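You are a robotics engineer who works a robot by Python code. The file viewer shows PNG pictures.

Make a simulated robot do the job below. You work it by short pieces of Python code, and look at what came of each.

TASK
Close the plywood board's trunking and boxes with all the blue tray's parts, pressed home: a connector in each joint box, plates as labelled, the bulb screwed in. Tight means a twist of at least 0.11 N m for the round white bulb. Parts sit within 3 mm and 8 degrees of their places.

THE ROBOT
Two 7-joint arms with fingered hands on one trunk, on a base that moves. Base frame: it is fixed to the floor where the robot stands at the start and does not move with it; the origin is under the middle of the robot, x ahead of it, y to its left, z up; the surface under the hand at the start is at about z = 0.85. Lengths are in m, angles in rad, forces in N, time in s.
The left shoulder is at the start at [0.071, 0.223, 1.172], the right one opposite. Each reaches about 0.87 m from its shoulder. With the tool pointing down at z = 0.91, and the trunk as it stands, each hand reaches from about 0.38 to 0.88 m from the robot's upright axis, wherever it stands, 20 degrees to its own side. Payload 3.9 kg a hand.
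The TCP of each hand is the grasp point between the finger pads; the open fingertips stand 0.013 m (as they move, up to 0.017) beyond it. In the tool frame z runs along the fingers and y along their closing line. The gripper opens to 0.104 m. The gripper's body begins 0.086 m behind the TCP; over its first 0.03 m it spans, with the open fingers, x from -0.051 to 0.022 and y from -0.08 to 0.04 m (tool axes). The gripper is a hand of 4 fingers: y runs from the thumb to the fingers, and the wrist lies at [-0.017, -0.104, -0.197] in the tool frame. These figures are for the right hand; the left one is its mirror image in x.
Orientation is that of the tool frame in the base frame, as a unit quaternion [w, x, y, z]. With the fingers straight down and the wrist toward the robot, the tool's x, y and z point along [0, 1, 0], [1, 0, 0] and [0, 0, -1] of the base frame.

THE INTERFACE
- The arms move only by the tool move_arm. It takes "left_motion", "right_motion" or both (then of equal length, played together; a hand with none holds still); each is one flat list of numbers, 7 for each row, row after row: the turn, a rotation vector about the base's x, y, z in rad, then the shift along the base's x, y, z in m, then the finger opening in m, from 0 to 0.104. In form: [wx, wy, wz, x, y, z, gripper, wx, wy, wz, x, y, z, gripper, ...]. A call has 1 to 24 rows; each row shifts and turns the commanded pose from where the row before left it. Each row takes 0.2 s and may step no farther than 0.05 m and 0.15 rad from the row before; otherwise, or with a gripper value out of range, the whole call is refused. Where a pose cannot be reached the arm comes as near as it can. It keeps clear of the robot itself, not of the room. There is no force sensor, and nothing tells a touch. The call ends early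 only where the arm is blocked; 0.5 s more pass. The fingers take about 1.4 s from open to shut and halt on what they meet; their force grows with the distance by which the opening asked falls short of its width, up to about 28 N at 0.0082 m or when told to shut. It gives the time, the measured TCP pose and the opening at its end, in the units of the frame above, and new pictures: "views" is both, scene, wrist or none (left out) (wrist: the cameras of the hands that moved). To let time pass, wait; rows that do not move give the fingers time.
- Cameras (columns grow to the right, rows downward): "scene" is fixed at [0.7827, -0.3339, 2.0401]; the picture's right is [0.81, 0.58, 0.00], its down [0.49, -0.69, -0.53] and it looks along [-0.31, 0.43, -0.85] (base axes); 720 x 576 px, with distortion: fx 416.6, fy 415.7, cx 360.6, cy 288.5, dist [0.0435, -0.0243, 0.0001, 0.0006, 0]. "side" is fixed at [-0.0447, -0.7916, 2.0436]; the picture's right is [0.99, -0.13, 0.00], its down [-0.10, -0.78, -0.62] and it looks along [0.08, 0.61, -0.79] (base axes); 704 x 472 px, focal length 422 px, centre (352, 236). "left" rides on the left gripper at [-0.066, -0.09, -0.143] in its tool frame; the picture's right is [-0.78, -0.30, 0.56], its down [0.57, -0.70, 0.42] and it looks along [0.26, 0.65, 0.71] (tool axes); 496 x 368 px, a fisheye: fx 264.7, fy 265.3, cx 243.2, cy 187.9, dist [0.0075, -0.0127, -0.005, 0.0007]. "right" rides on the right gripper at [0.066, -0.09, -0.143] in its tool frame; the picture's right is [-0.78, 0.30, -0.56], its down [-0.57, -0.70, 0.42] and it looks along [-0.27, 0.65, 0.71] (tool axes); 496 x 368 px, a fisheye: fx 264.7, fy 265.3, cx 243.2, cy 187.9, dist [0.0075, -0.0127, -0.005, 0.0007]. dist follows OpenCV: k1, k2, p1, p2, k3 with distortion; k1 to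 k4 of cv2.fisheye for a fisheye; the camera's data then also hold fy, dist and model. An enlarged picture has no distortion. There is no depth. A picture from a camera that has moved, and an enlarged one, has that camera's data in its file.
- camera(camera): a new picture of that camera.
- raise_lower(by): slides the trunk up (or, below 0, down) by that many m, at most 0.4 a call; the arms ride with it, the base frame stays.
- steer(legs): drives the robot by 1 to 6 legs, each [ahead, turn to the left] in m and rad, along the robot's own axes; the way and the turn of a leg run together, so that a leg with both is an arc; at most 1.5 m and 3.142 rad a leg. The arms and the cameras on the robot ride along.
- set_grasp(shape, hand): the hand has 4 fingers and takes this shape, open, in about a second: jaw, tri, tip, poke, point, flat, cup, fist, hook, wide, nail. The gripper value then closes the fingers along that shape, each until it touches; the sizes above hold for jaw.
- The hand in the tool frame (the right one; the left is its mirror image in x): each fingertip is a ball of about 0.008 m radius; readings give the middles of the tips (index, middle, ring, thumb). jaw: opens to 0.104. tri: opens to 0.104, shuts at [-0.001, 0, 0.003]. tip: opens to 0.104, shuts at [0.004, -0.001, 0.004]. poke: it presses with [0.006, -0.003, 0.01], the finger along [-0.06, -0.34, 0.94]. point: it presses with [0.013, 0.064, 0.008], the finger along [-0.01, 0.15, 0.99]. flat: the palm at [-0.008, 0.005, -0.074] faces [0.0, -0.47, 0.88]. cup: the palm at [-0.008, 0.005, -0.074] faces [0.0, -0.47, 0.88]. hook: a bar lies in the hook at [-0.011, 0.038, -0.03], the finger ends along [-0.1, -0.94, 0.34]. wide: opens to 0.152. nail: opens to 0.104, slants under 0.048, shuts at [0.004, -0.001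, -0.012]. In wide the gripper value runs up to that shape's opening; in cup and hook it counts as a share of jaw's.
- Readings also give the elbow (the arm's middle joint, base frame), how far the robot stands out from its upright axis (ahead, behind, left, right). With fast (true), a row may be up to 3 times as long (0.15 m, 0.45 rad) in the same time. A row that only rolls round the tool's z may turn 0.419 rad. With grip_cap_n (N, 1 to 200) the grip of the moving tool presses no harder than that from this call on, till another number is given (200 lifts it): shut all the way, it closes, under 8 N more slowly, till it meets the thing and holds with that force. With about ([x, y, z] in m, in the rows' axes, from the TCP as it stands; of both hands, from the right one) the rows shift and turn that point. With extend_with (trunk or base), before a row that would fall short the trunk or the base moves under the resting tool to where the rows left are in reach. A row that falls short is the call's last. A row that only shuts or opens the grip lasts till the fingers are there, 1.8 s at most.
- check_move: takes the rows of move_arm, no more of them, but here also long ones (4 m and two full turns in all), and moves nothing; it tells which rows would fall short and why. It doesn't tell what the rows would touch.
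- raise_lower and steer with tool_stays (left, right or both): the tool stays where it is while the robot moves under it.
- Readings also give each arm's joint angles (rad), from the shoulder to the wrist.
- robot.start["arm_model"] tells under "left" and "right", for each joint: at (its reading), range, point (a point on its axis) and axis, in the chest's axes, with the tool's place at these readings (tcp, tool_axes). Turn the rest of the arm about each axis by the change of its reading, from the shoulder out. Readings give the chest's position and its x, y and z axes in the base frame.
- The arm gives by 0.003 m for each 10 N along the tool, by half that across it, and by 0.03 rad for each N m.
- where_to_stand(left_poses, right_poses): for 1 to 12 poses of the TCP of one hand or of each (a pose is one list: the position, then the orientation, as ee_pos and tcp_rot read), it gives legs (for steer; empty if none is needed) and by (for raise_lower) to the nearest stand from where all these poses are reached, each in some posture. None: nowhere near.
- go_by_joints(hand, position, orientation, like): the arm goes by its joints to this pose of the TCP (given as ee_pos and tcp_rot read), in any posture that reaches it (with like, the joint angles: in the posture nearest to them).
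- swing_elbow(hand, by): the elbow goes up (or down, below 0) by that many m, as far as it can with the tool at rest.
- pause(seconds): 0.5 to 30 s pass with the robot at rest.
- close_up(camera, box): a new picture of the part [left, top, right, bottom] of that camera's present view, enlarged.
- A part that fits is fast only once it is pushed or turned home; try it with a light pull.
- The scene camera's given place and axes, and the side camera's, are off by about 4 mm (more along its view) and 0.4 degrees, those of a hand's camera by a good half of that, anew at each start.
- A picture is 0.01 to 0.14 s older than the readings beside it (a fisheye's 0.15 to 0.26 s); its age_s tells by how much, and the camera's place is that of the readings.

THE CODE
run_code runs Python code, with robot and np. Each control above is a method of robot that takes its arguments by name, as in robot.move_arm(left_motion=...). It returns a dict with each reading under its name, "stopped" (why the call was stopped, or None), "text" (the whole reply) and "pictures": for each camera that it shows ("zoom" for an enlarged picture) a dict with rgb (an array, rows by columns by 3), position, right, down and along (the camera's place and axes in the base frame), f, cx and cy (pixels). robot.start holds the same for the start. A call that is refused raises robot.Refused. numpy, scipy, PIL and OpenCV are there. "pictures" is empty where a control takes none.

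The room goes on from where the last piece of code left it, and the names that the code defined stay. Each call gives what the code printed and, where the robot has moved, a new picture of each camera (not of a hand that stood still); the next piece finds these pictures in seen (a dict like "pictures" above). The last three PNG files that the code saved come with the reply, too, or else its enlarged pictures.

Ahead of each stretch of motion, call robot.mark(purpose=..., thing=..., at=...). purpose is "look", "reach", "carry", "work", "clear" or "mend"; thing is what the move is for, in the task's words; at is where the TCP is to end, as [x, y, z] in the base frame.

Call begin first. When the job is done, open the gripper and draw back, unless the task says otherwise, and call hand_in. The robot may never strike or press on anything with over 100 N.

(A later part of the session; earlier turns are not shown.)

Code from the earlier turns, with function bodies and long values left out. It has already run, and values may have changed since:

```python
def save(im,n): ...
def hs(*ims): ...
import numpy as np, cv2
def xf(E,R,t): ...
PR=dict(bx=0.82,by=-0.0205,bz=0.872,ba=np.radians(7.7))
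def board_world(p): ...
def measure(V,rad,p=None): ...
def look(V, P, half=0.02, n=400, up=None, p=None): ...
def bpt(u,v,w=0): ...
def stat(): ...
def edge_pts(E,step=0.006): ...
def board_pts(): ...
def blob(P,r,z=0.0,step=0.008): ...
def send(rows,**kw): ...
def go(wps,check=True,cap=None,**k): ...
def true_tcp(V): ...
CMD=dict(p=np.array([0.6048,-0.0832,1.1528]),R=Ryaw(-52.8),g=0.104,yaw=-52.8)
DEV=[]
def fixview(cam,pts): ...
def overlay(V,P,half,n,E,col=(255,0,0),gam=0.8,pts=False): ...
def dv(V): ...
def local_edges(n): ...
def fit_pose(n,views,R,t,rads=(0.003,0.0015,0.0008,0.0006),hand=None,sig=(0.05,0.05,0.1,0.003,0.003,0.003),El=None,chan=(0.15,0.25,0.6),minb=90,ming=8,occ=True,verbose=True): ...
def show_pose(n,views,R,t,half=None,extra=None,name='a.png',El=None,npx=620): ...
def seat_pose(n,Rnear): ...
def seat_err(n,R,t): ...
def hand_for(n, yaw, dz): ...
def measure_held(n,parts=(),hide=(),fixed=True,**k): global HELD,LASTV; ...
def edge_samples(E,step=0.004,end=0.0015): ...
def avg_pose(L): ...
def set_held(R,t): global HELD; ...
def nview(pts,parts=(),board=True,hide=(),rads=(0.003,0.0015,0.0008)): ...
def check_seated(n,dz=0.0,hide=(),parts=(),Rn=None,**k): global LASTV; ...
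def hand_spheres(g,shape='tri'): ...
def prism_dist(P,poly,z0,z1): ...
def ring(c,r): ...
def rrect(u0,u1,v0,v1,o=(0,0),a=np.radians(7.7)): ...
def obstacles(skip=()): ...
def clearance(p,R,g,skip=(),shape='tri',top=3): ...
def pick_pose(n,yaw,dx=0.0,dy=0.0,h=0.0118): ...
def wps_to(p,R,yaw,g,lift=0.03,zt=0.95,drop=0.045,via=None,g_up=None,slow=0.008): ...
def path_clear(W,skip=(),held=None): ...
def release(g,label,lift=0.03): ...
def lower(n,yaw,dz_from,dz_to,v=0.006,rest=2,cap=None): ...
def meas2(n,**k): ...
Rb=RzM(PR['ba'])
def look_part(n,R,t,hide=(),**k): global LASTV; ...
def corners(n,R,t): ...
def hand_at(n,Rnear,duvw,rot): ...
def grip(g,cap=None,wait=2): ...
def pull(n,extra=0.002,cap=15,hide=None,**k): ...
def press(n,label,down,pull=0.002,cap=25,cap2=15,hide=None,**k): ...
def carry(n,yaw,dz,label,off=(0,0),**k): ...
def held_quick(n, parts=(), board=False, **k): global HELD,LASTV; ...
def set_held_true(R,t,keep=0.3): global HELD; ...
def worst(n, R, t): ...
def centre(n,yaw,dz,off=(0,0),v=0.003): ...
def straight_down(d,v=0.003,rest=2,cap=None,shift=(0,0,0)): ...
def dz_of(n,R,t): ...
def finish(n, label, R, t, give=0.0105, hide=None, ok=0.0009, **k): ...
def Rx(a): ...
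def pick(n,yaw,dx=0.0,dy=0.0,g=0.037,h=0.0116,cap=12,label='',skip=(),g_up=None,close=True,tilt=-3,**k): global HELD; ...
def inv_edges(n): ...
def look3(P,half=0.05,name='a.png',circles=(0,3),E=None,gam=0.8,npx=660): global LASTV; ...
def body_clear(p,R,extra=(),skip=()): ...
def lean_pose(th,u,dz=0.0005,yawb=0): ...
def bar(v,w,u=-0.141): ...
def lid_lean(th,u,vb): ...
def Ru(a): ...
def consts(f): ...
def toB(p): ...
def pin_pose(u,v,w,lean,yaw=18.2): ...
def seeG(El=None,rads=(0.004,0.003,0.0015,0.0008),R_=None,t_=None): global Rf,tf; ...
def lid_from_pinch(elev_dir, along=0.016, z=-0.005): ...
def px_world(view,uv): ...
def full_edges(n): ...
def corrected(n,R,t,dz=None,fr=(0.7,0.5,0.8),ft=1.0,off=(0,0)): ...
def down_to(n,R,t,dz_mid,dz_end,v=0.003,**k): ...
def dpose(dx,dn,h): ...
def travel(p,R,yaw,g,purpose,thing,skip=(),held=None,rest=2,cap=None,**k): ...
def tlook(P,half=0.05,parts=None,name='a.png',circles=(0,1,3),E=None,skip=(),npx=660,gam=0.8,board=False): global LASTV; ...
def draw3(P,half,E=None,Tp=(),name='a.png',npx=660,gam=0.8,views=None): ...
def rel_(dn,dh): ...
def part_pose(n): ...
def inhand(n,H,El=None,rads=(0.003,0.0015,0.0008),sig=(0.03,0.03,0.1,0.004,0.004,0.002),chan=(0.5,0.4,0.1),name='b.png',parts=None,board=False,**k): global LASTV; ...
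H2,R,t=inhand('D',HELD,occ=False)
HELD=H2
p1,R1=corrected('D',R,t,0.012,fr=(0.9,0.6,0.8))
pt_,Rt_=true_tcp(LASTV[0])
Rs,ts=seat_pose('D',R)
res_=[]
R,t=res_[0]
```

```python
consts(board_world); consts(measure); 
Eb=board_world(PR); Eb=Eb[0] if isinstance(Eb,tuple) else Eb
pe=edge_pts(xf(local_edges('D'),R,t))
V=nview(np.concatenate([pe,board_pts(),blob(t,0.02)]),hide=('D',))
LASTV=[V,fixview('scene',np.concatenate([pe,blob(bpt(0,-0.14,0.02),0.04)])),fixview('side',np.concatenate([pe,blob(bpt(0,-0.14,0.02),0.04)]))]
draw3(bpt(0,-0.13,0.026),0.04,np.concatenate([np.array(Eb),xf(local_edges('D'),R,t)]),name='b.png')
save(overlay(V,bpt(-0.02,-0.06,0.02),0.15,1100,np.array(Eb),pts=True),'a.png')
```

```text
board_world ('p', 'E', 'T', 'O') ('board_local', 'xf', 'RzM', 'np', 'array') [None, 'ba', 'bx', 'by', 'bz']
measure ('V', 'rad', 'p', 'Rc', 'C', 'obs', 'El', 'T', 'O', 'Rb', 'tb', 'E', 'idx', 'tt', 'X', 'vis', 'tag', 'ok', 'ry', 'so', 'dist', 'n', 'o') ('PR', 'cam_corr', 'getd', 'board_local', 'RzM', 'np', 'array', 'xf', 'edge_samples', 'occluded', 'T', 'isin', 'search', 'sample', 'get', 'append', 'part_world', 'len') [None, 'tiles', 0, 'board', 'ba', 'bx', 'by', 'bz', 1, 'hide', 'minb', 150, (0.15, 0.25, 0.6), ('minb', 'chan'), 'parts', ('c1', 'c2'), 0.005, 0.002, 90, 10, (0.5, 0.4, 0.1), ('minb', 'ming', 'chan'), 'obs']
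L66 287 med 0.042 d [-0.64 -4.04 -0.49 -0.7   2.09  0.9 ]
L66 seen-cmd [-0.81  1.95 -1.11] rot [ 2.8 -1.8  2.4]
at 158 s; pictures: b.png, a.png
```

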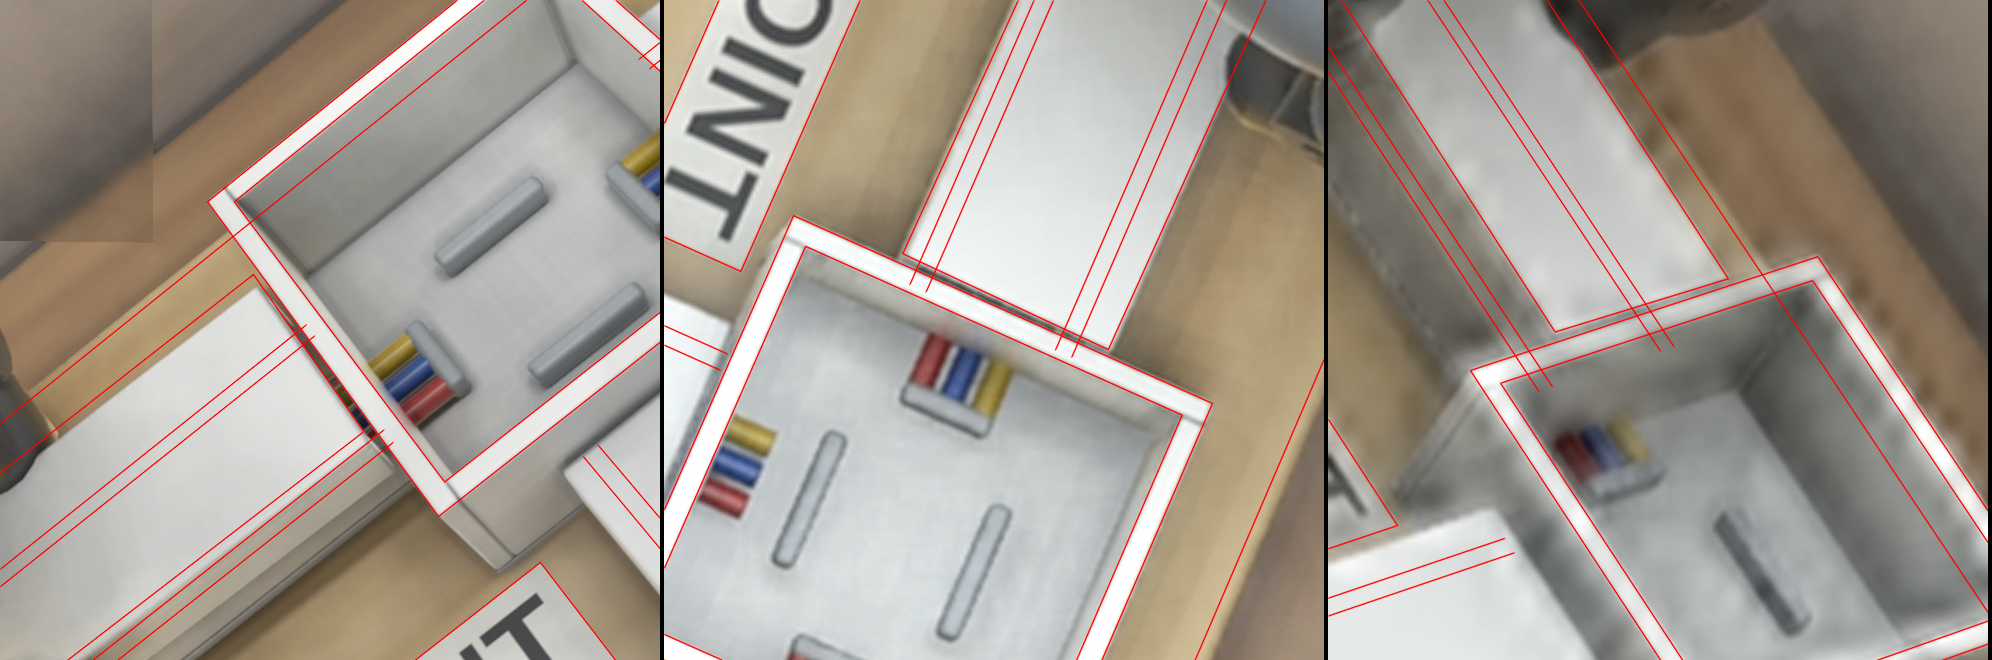

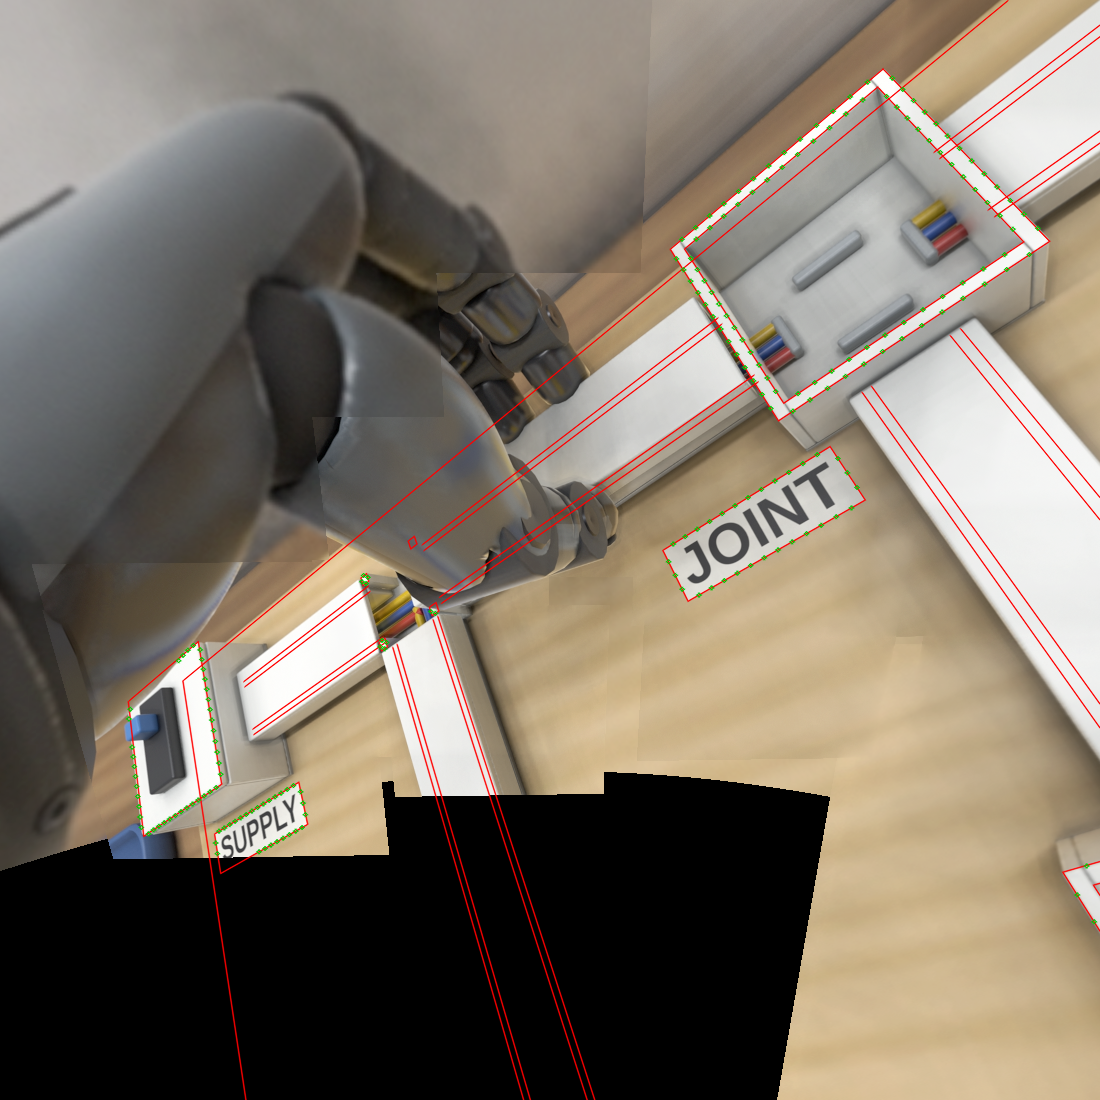

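```python
r_=robot.camera(camera='left'); print({k:v for k,v in r_['pictures']['left'].items() if k!='rgb'})
Pc=bpt(0,-0.122,0.026)
ims=[];cams=[]
for W_ in LASTV:
    im,cam=look(W_,Pc,0.022,660); ims.append((255*(np.asarray(im)/255.)**1.2).astype(np.uint8)); cams.append(cam)
save(hs(*ims),'a.png')
print([np.round(Rb.T@(c['position']-Pc)*1000) for c in cams])
```

```text
{'position': array([ 0.7533, -0.1732,  1.0339]), 'right': array([-0.2366, -0.7831, -0.5752]), 'down': array([-0.7389,  0.5294, -0.4169]), 'along': array([ 0.631 ,  0.3263, -0.7038]), 'f': 264.7, 'cx': 243.2, 'cy': 187.9, 'fy': 265.3, 'dist': array([ 0.0075, -0.0127, -0.005 ,  0.0007]), 'model': 'fisheye', 'age_s': 0.232}
[array([-92., -16., 144.]), array([ -82., -190., 1160.]), array([-966., -528., 1150.])]
at 158 s; pictures: a.png
```

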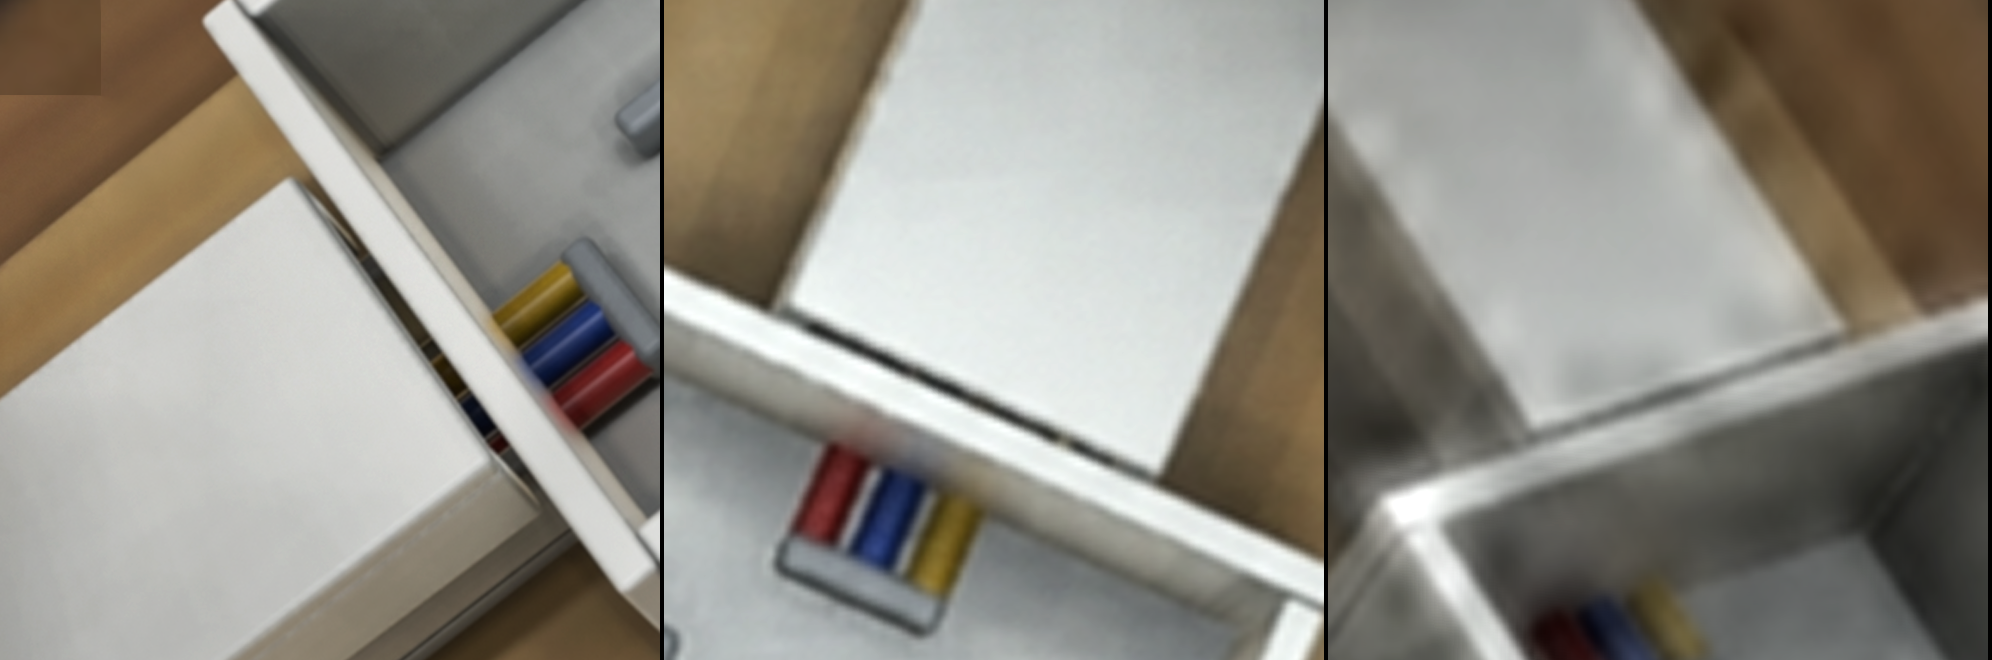

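```python
def tri2(cs,uvs):
    A=np.zeros((3,3));b=np.zeros(3)
    for c,uv in zip(cs,uvs):
        d=c['along']+c['right']*(uv[0]-c['cx'])/c['f']+c['down']*(uv[1]-c['cy'])/c['f']; d/=np.linalg.norm(d)
        M=np.eye(3)-np.outer(d,d); A+=M; b+=M@c['position']
    return np.linalg.solve(A,b)
for nm,uv in [('far',[(290,179),(496,473),(515,325)]),('near',[(490,458),(126,304),(203,429)]),('boxnear',[(621,594),None,(60,497)])]:
    for i,j in [(0,1),(1,2),(0,2)]:
        if uv[i] and uv[j]: print(nm,i,j,np.round(toB(tri2([cams[i],cams[j]],[uv[i],uv[j]]))*1000,1))
```

```text
far 0 1 [  14.3 -125.6   22.4]
far 1 2 [  13.9 -126.    25.8]
far 0 2 [  12.5 -126.    26.3]
near 0 1 [ -12.9 -125.4   22.1]
near 1 2 [ -13.2 -125.8   25.2]
near 0 2 [ -14.8 -126.    26.4]
boxnear 0 2 [ -27.9 -127.5   26.4]
at 158 s; pictures: none, as the robot has not moved
```

```python
R,t=res_[0]
p1,R1=corrected('D',R,t,0.0100,fr=(0,0,0.75),ft=0.8)
go([(p1,R1,0.0,0.004,CMD['yaw'])],rest=4,blend=False)
def remeasure(n,dz,hide=(),El=None,starts=((0,0,0),(0.6,0,-1),(-0.6,0,1)),rads=(0.0012,0.0008,0.0006),Rn=None,name='a.png',**k):
    """fit the held part near its seat, from several starts; keep the fit with most edge points"""
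    global LASTV
    Rs,ts=seat_pose(n,CMD['R']@HELD[0] if Rn is None else Rn); t0=ts+np.array([0,0,dz])
    pe=edge_pts(xf(El if El is not None else local_edges(n),Rs,t0))
    V=nview(np.concatenate([pe,board_pts(),blob(t0,0.02)]),hide=tuple(hide)+(n,)); hand=true_tcp(V)
    LASTV=[V,fixview('scene',pe),fixview('side',pe)]
    out=[]
    for s in starts:
        R,t=fit_pose(n,LASTV,Rs,t0+Rb@np.array(s)/1000,hand=hand,rads=rads,El=El,**k); seat_err(n,R,t)
        out.append((sum(len(W.get('pobs',[])) for W in LASTV),R,t))
    i=int(np.argmax([o[0] for o in out])); print('  points',[o[0] for o in out],'take',i)
    _,R,t=out[i]
    R,t=fit_pose(n,LASTV,R,t,hand=hand,rads=(0.0006,),El=El,verbose=False,**k)
    show_pose(n,LASTV,R,t,El=El,name=name); worst(n,R,t)
    return R,t
R,t=remeasure('D',0.010)
```

```text
t 159.1 tcp [840.4 -96.4 892.5] yaw 4.62 tilt [ 1.22 -0.19] gap 21.9 q [ 0.22  1.24 -0.55  1.5   0.57 -1.08  1.45] elbow [0.51 0.17 1.18] chest z 1.270
   read-cmd [ 1.1  2.8 -0.4] dyaw -0.10
L67 285 med 0.050 d [ 1.4  -2.35  0.8  -0.71  1.2   0.9 ]
L67 seen-cmd [-0.17  1.49 -0.74] rot [ 1.9 -2.1 -0.4]
 fit D [('left', [17, 21, 1, 28], 0.02), ('scene', [17, 21, 0, 25], 0.23), ('side', [17, 29, 17, 52], 0.05)] moved deg [-0.2   0.24 -0.34] mm [-0.3   0.02 -0.07] sd [0.14 0.21 0.11] [0.09 0.05 0.12]
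  D off seat (u,v,w) mm [-0.3   0.06  9.93] rot (u,v,w) deg [-0.17  0.26 -0.34]
 fit D [('left', [17, 21, 1, 28], 0.02), ('scene', [17, 21, 0, 23], 0.23), ('side', [17, 29, 17, 53], 0.06)] moved deg [-0.17  0.21 -0.33] mm [-0.85 -0.04  0.86] sd [0.14 0.21 0.11] [0.09 0.05 0.12]
  D off seat (u,v,w) mm [-0.25  0.07  9.86] rot (u,v,w) deg [-0.14  0.23 -0.33]
 fit D [('left', [17, 21, 1, 28], 0.02), ('scene', [17, 21, 0, 25], 0.23), ('side', [17, 29, 17, 52], 0.05)] moved deg [-0.2   0.24 -0.34] mm [ 0.29  0.1  -1.07] sd [0.14 0.21 0.11] [0.09 0.05 0.12]
  D off seat (u,v,w) mm [-0.3   0.06  9.93] rot (u,v,w) deg [-0.17  0.27 -0.34]
  points [245, 244, 245] take 0
  bottom corner errors u -0.68..-0.01 v -0.05..0.11 w 9.7..10.2
at 159 s; pictures: scene, side, a.png
```

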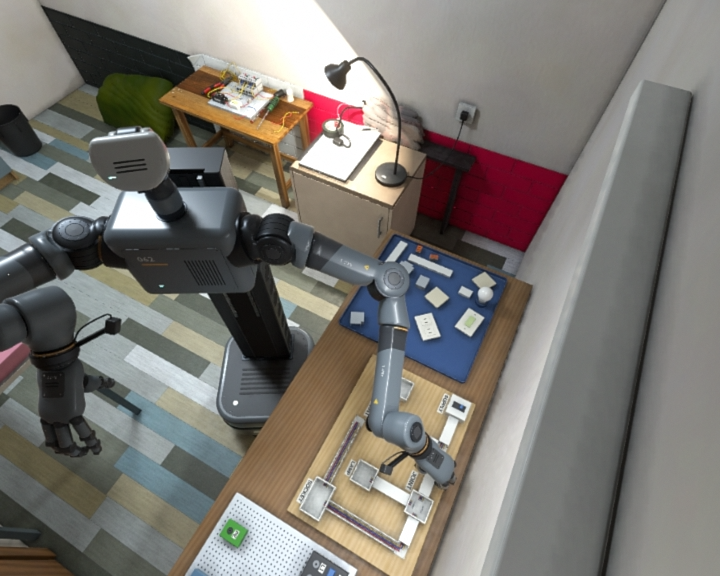

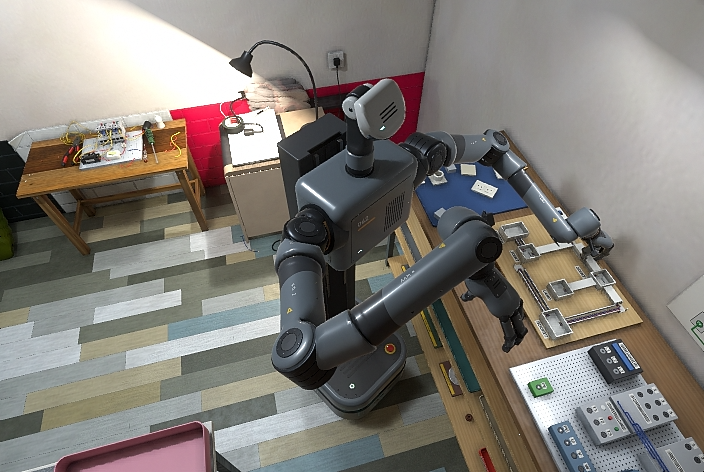

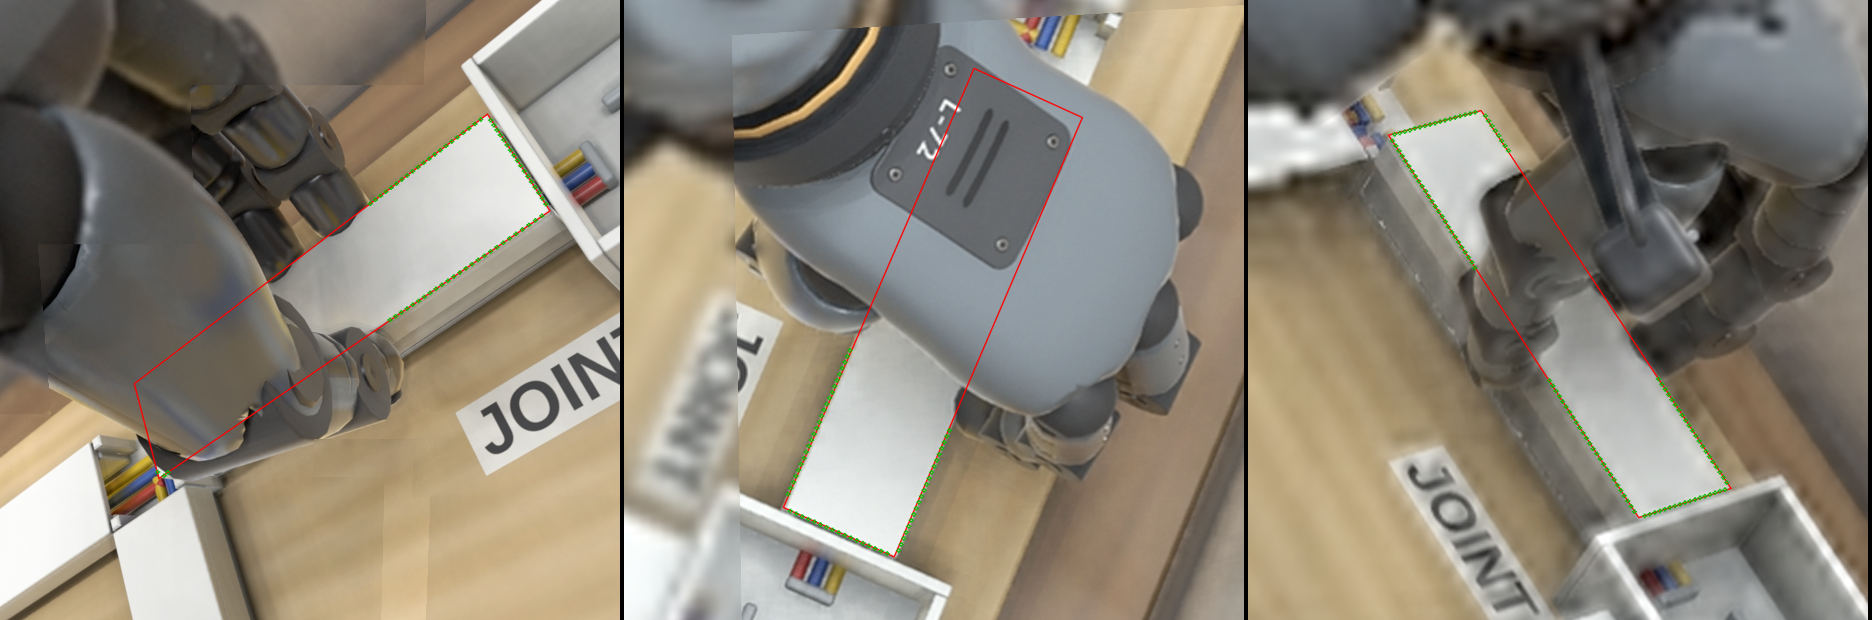

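```python
p1,R1=corrected('D',R,t,0.0026,fr=(0,0,0.5),ft=0.8)
go([(p1,R1,0.0,0.0025,CMD['yaw'])],rest=4,blend=False)
R,t=remeasure('D',0.0026,starts=((0,0,0),(0,0,2),(0,0,4)))
```

```text
t 160.6 tcp [838.9 -95.8 885. ] yaw 5.10 tilt [ 1.06 -0.2 ] gap 21.2 q [ 0.22  1.23 -0.56  1.48  0.56 -1.07  1.46] elbow [0.51 0.16 1.17] chest z 1.270
   read-cmd [-0.7  3.5 -0.6] dyaw 0.21
L68 279 med 0.046 d [-1.62 -3.76 -3.26 -1.6   0.96  1.05]
L68 seen-cmd [ 0.32  2.1  -0.23] rot [ 1.1 -1.8  4.8]
 fit D [('left', [17, 22, 1, 28], 0.02), ('scene', [17, 21, 0, 18], 0.15), ('side', [0, 30, 17, 52], 0.06)] moved deg [ 0.11  0.25 -0.33] mm [ 0.42  0.88 -0.01] sd [0.15 0.21 0.12] [0.09 0.06 0.12]
  D off seat (u,v,w) mm [0.53 0.82 2.59] rot (u,v,w) deg [ 0.14  0.23 -0.33]
 fit D [('left', [17, 22, 1, 28], 0.02), ('scene', [17, 21, 0, 18], 0.16), ('side', [0, 30, 17, 52], 0.06)] moved deg [ 0.11  0.25 -0.32] mm [ 0.41  0.88 -2.  ] sd [0.15 0.21 0.12] [0.09 0.06 0.12]
  D off seat (u,v,w) mm [0.53 0.82 2.6 ] rot (u,v,w) deg [ 0.14  0.23 -0.32]
 fit D [('left', [17, 0, 1, 0], 0.03), ('scene', [17, 22, 0, 23], 0.11), ('side', [0, 3, 6, 0], 0.17)] moved deg [0.43 0.95 0.47] mm [-0.36  0.44 -0.45] sd [0.47 1.31 0.28] [0.19 0.09 0.34]
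  D off seat (u,v,w) mm [-0.3   0.49  6.15] rot (u,v,w) deg [0.55 0.88 0.47]
  points [223, 223, 89] take 0
  bottom corner errors u 0.19..0.83 v 0.77..0.93 w 2.4..2.8
at 161 s; pictures: scene, left, side, a.png
```

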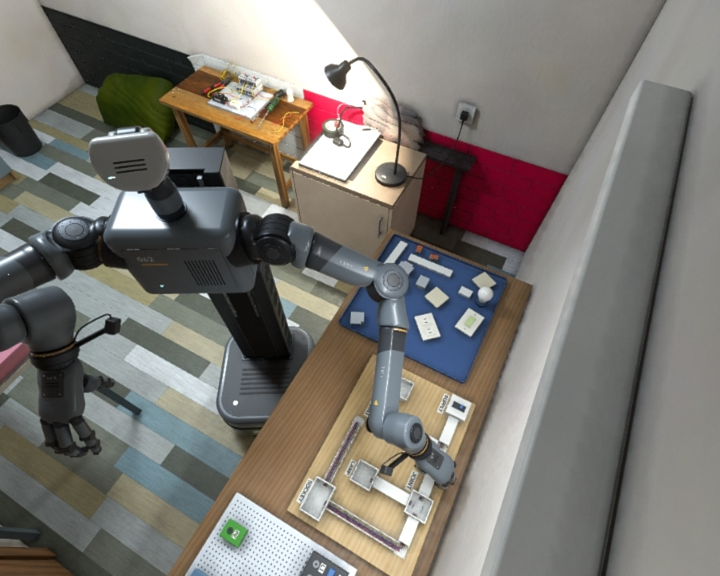

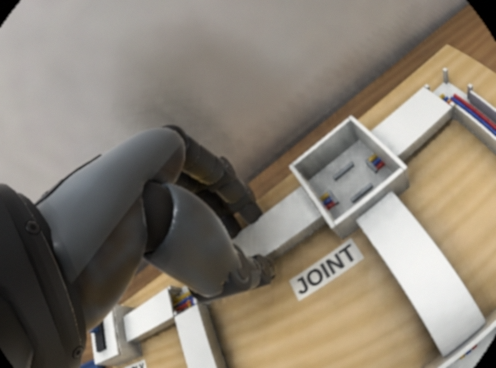

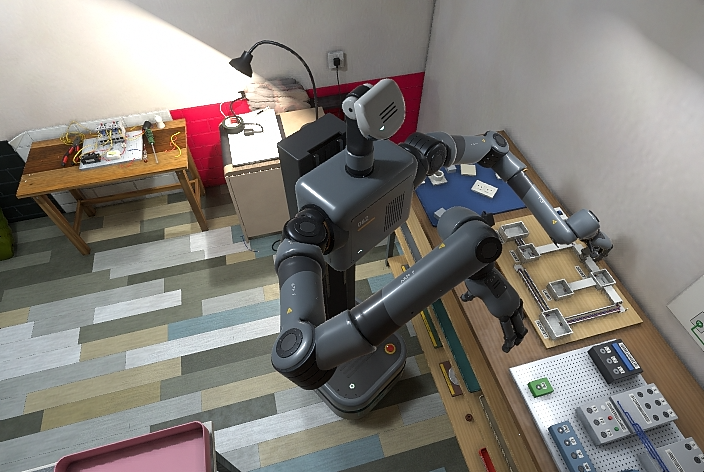

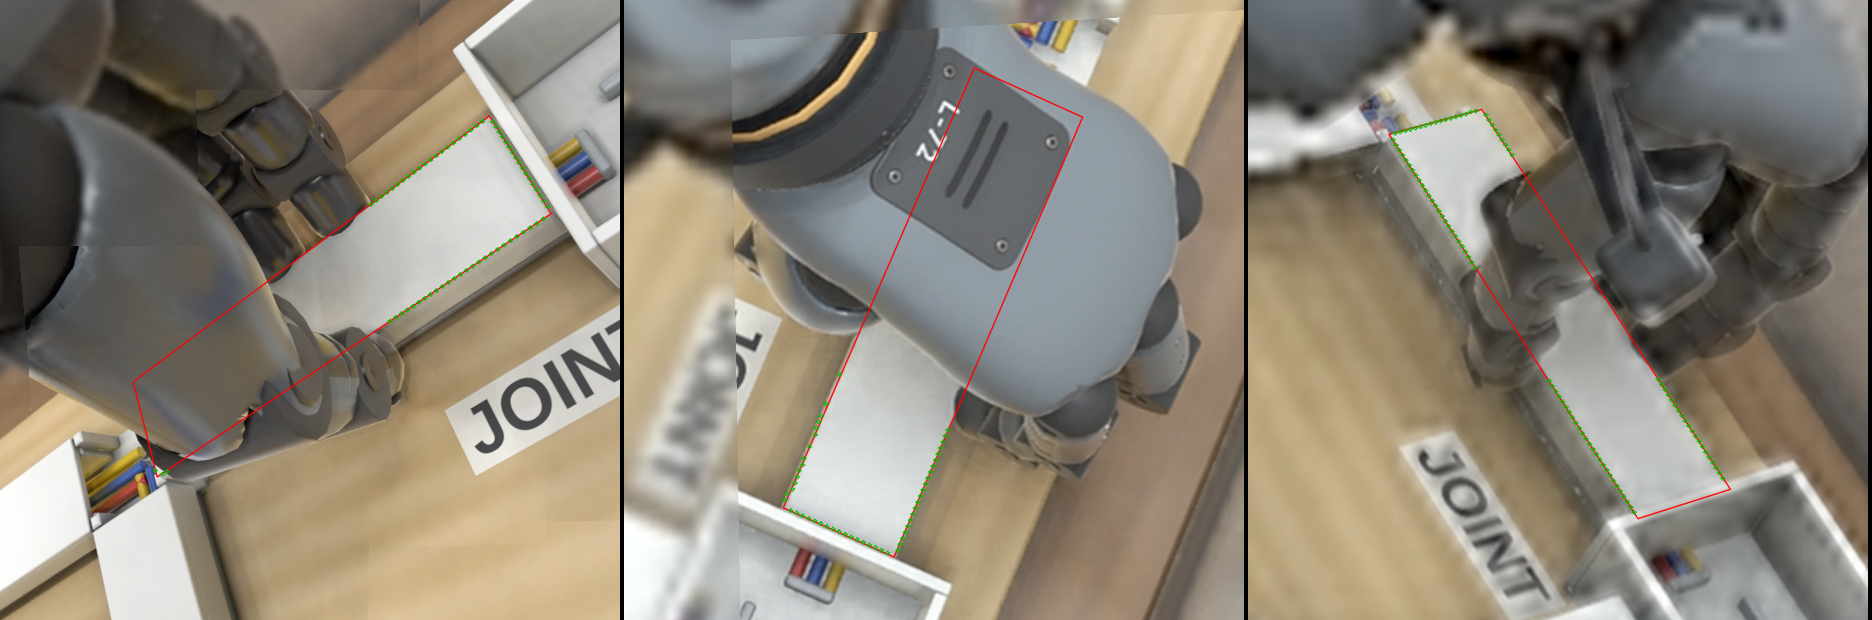

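```python
def press2(n,label,down,cap=25,shift=(0,0),**k):
    robot.mark(purpose='work',thing=label+', pressed home',at=[float(x) for x in CMD['p']-np.array([0,0,0.002])])
    nrow=int(np.ceil(down/0.003)); s=Rb@np.array([shift[0],shift[1],0])
    rows=[[0,0,0,0,0,-down/nrow,CMD['g']] for _ in range(nrow)]; rows[0][3]+=s[0]; rows[0][4]+=s[1]
    send(rows+[[0,0,0,0,0,0,CMD['g']]]*3,grip_cap_n=cap); stat(); print('   give %.1f'%(DEV[-1][2]*1000))
def pull2(up,cap=15):
    n=int(np.ceil(up/0.005))
    send([[0,0,0,0,0,up/n,CMD['g']]]*n+[[0,0,0,0,0,0,CMD['g']]]*3,grip_cap_n=cap); stat(); print('   give %.1f'%(DEV[-1][2]*1000))
def finish2(n,label,R,t,give=0.0095,extra=0.0025,cap=25,cap2=15,**k):
    dz=dz_of(n,R,t); e=Rb.T@(t-seat_pose(n,R)[1])
    press2(n,label,dz+give,cap=cap,shift=(-e[0],-e[1]))
    R,t=remeasure(n,0.0002,starts=((0,0,0),(0,0,1.5)),Rn=R,name='b.png',**k)
    if dz_of(n,R,t)>0.0009: print('NOT HOME'); return R,t
    pull2(give+extra,cap=cap2)
    return remeasure(n,0.0005,starts=((0,0,0),(0,0,2)),Rn=R,**k)
R,t=finish2('D','trunking lid D',R,t)
```

```text
t 162.3 tcp [840.6 -98.2 881.8] yaw 5.10 tilt [ 1.09 -0.84] gap 19.7 q [ 0.23  1.21 -0.56  1.46  0.54 -1.06  1.46] elbow [0.51 0.16 1.17] chest z 1.271
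   give 8.2
L69 277 med 0.064 d [ 2.42 -5.44 -7.03 -6.79 -2.91 -4.92]
L69 seen-cmd [0.67 2.2  8.56] rot [-0.9 -7.1  5.8]
 fit D [('left', [0, 21, 1, 27], 0.02), ('scene', [0, 21, 0, 23], 0.05), ('side', [0, 27, 17, 51], 0.04)] moved deg [0.39 0.54 0.28] mm [ 0.26 -0.5   1.6 ] sd [0.36 0.22 0.27] [0.14 0.37 0.25]
  D off seat (u,v,w) mm [ 0.19 -0.53  1.8 ] rot (u,v,w) deg [0.45 0.48 0.28]
 fit D [('left', [0, 21, 1, 28], 0.02), ('scene', [0, 21, 0, 24], 0.06), ('side', [0, 27, 17, 51], 0.04)] moved deg [0.48 0.55 0.37] mm [ 0.21 -0.6   0.17] sd [0.35 0.22 0.26] [0.13 0.35 0.23]
  D off seat (u,v,w) mm [ 0.13 -0.62  1.87] rot (u,v,w) deg [0.55 0.49 0.37]
  points [188, 190] take 1
  bottom corner errors u -0.34..0.42 v -0.64..-0.44 w 1.2..2.6
NOT HOME
at 162 s; pictures: scene, left, side, b.png
```

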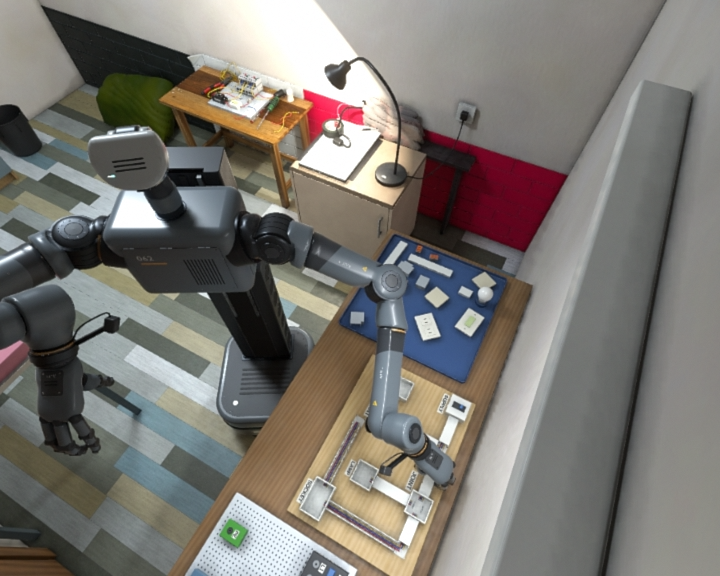

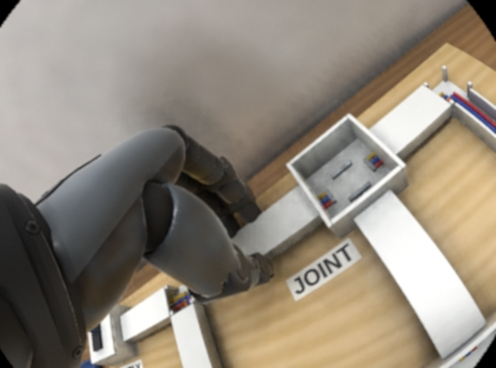

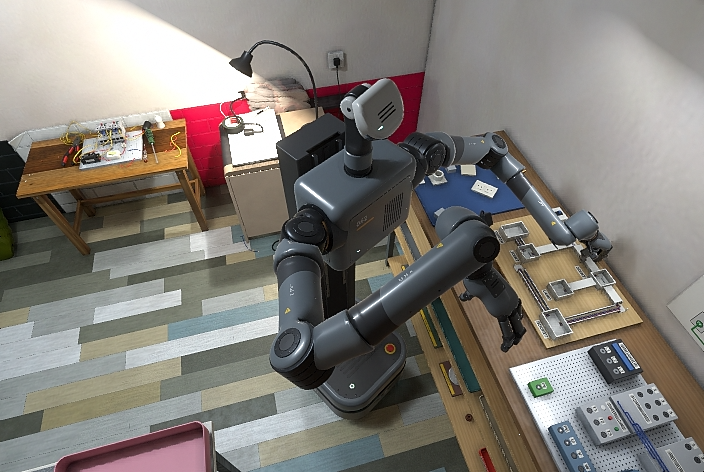

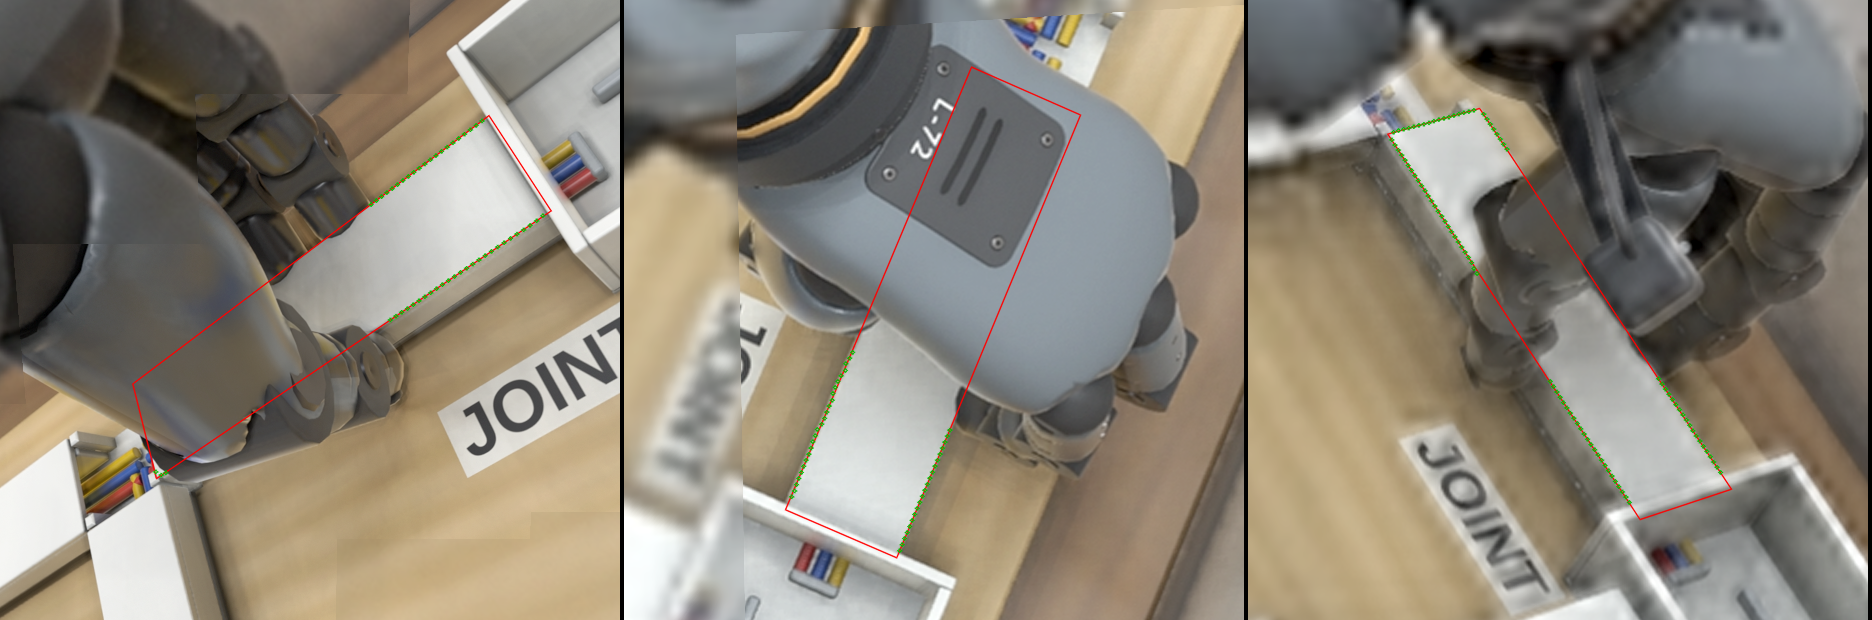

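```python
press2('D','trunking lid D',0.0035,shift=(0,0.0004))
R,t=remeasure('D',0.0002,starts=((0,0,0),(0,0,1.5)),Rn=R,name='b.png')
```

```text
t 163.4 tcp [839.6 -97.8 882. ] yaw 5.10 tilt [ 1.09 -0.84] gap 19.7 q [ 0.23  1.2  -0.57  1.45  0.53 -1.06  1.46] elbow [0.51 0.16 1.16] chest z 1.271
   give 11.9
L70 276 med 0.066 d [ 2.95 -5.2  -7.36 -7.54 -4.15 -6.67]
L70 seen-cmd [ 0.67  1.56 10.74] rot [-1.4 -7.5  5.7]
 fit D [('left', [0, 21, 1, 28], 0.02), ('scene', [0, 21, 0, 26], 0.08), ('side', [0, 27, 17, 50], 0.05)] moved deg [0.4  0.58 0.35] mm [-0.16 -0.64  0.75] sd [0.35 0.22 0.26] [0.13 0.35 0.24]
  D off seat (u,v,w) mm [-0.24 -0.61  0.95] rot (u,v,w) deg [0.47 0.52 0.35]
 fit D [('left', [0, 21, 1, 28], 0.02), ('scene', [0, 21, 0, 26], 0.08), ('side', [0, 27, 17, 50], 0.05)] moved deg [0.41 0.58 0.36] mm [-0.16 -0.66 -0.74] sd [0.35 0.22 0.26] [0.13 0.35 0.24]
  D off seat (u,v,w) mm [-0.25 -0.63  0.96] rot (u,v,w) deg [0.49 0.52 0.36]
  points [191, 191] take 0
  bottom corner errors u -0.71..0.02 v -0.65..-0.46 w 0.4..1.6
at 163 s; pictures: scene, side, b.png
```

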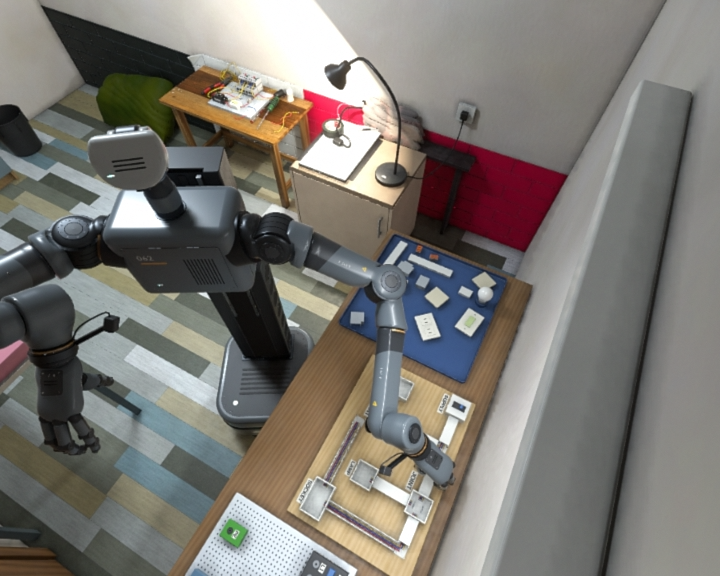

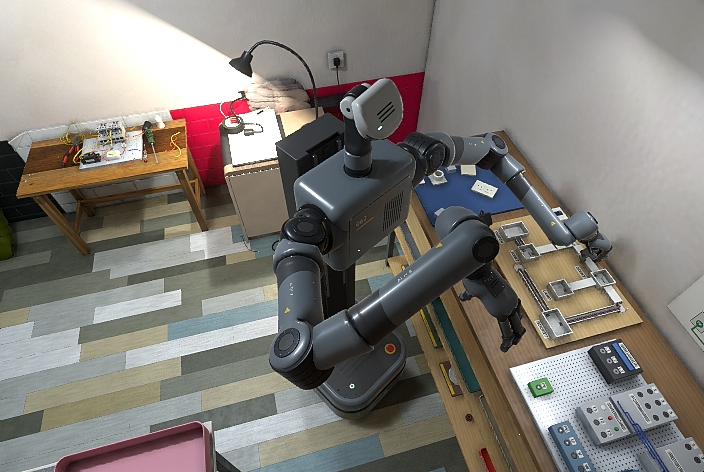

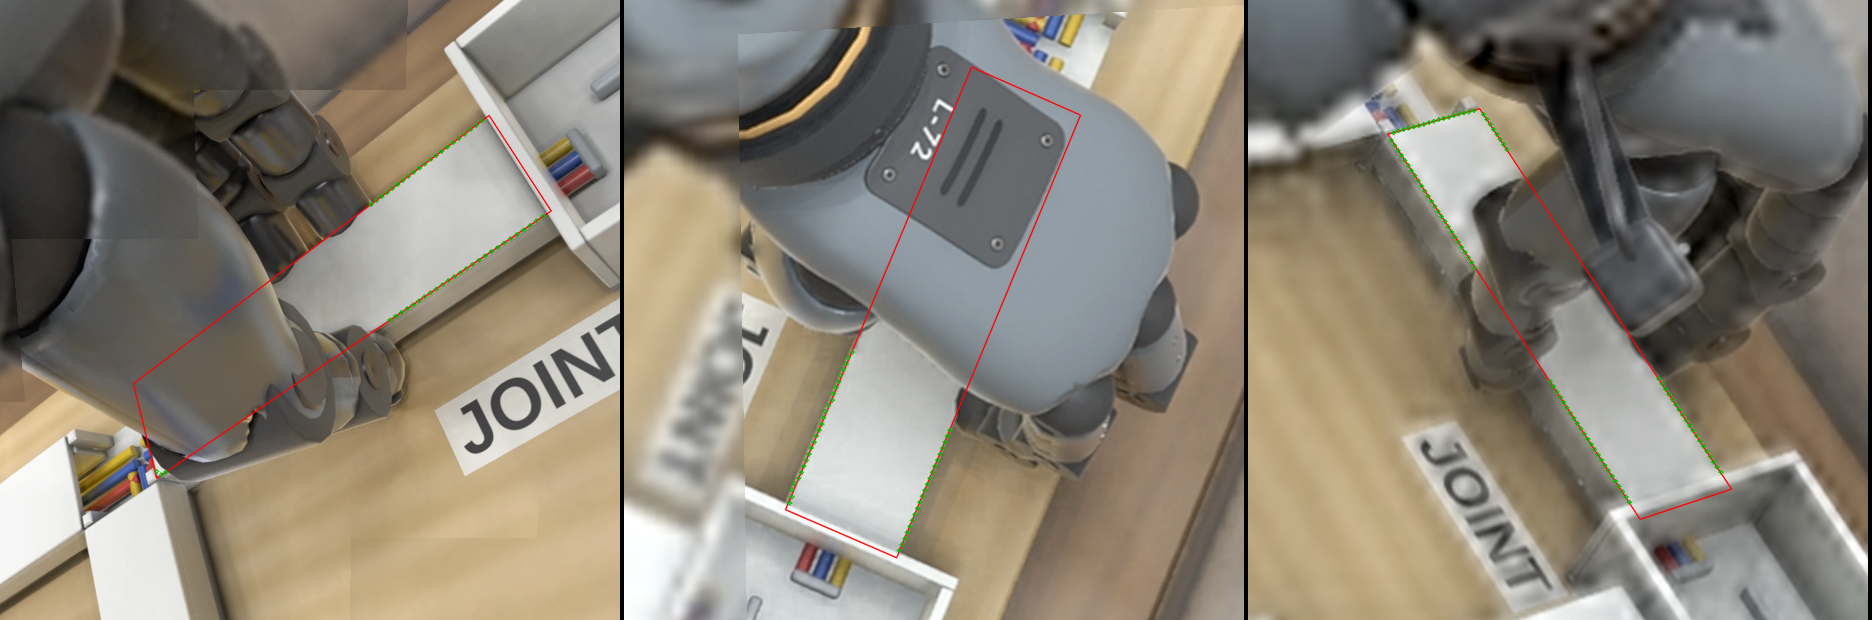

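```python
press2('D','trunking lid D',0.002)
R,t=remeasure('D',0.0002,starts=((0,0,0),),Rn=R,name='b.png',sig=(0.003,0.02,0.1,0.003,0.003,0.003))
pull2(0.0125+0.002+0.0025)
R,t=remeasure('D',0.0005,starts=((0,0,0),(0,0,2)),Rn=R,sig=(0.003,0.02,0.1,0.003,0.003,0.003))
```

```text
t 164.3 tcp [839.7 -97.8 881.6] yaw 5.10 tilt [ 1.1  -1.01] gap 19.8 q [ 0.23  1.2  -0.57  1.45  0.53 -1.06  1.46] elbow [0.51 0.16 1.16] chest z 1.270
   give 13.5
L71 275 med 0.073 d [ 3.71 -4.94 -8.37 -8.41 -4.93 -7.73]
L71 seen-cmd [ 0.79  1.49 12.32] rot [-2.4 -8.3  5.9]
 fit D [('left', [0, 22, 1, 28], 0.03), ('scene', [0, 21, 0, 26], 0.05), ('side', [0, 27, 17, 50], 0.08)] moved deg [0.07 0.5  0.07] mm [ 0.04 -0.24  0.38] sd [0.15 0.21 0.13] [0.09 0.21 0.15]
  D off seat (u,v,w) mm [ 0.   -0.24  0.58] rot (u,v,w) deg [0.13 0.49 0.07]
  points [192] take 0
  bottom corner errors u -0.23..0.00 v -0.29..-0.23 w 0.3..0.9
t 165.8 tcp [840.3 -98.3 883.3] yaw 5.26 tilt [ 1.15 -0.27] gap 19.8 q [ 0.22  1.22 -0.56  1.47  0.55 -1.08  1.46] elbow [0.51 0.16 1.16] chest z 1.269
   give -1.8
L72 277 med 0.043 d [-2.33 -4.78 -2.97 -0.41  1.31  2.58]
L72 seen-cmd [ 0.74  1.85 -2.15] rot [ 2.2 -1.6  5.4]
 fit D [('left', [0, 21, 1, 28], 0.01), ('scene', [0, 21, 0, 26], 0.09), ('side', [0, 28, 17, 50], 0.03)] moved deg [0.06 0.18 0.1 ] mm [-0.04 -0.35  0.31] sd [0.15 0.22 0.13] [0.09 0.21 0.15]
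  D off seat (u,v,w) mm [-0.09 -0.34  0.81] rot (u,v,w) deg [0.08 0.17 0.1 ]
 fit D [('left', [17, 20, 0, 28], 0.01), ('scene', [0, 20, 0, 23], 0.05), ('side', [0, 28, 0, 52], 0.03)] moved deg [0.04 0.16 0.07] mm [-0.14  0.64 -1.74] sd [0.15 0.22 0.13] [0.11 0.06 0.15]
  D off seat (u,v,w) mm [-0.05  0.65  0.76] rot (u,v,w) deg [0.06 0.15 0.07]
  points [192, 188] take 0
  bottom corner errors u -0.28..-0.01 v -0.40..-0.33 w 0.7..1.0
at 166 s; pictures: scene, right, side, b.png, a.png
```

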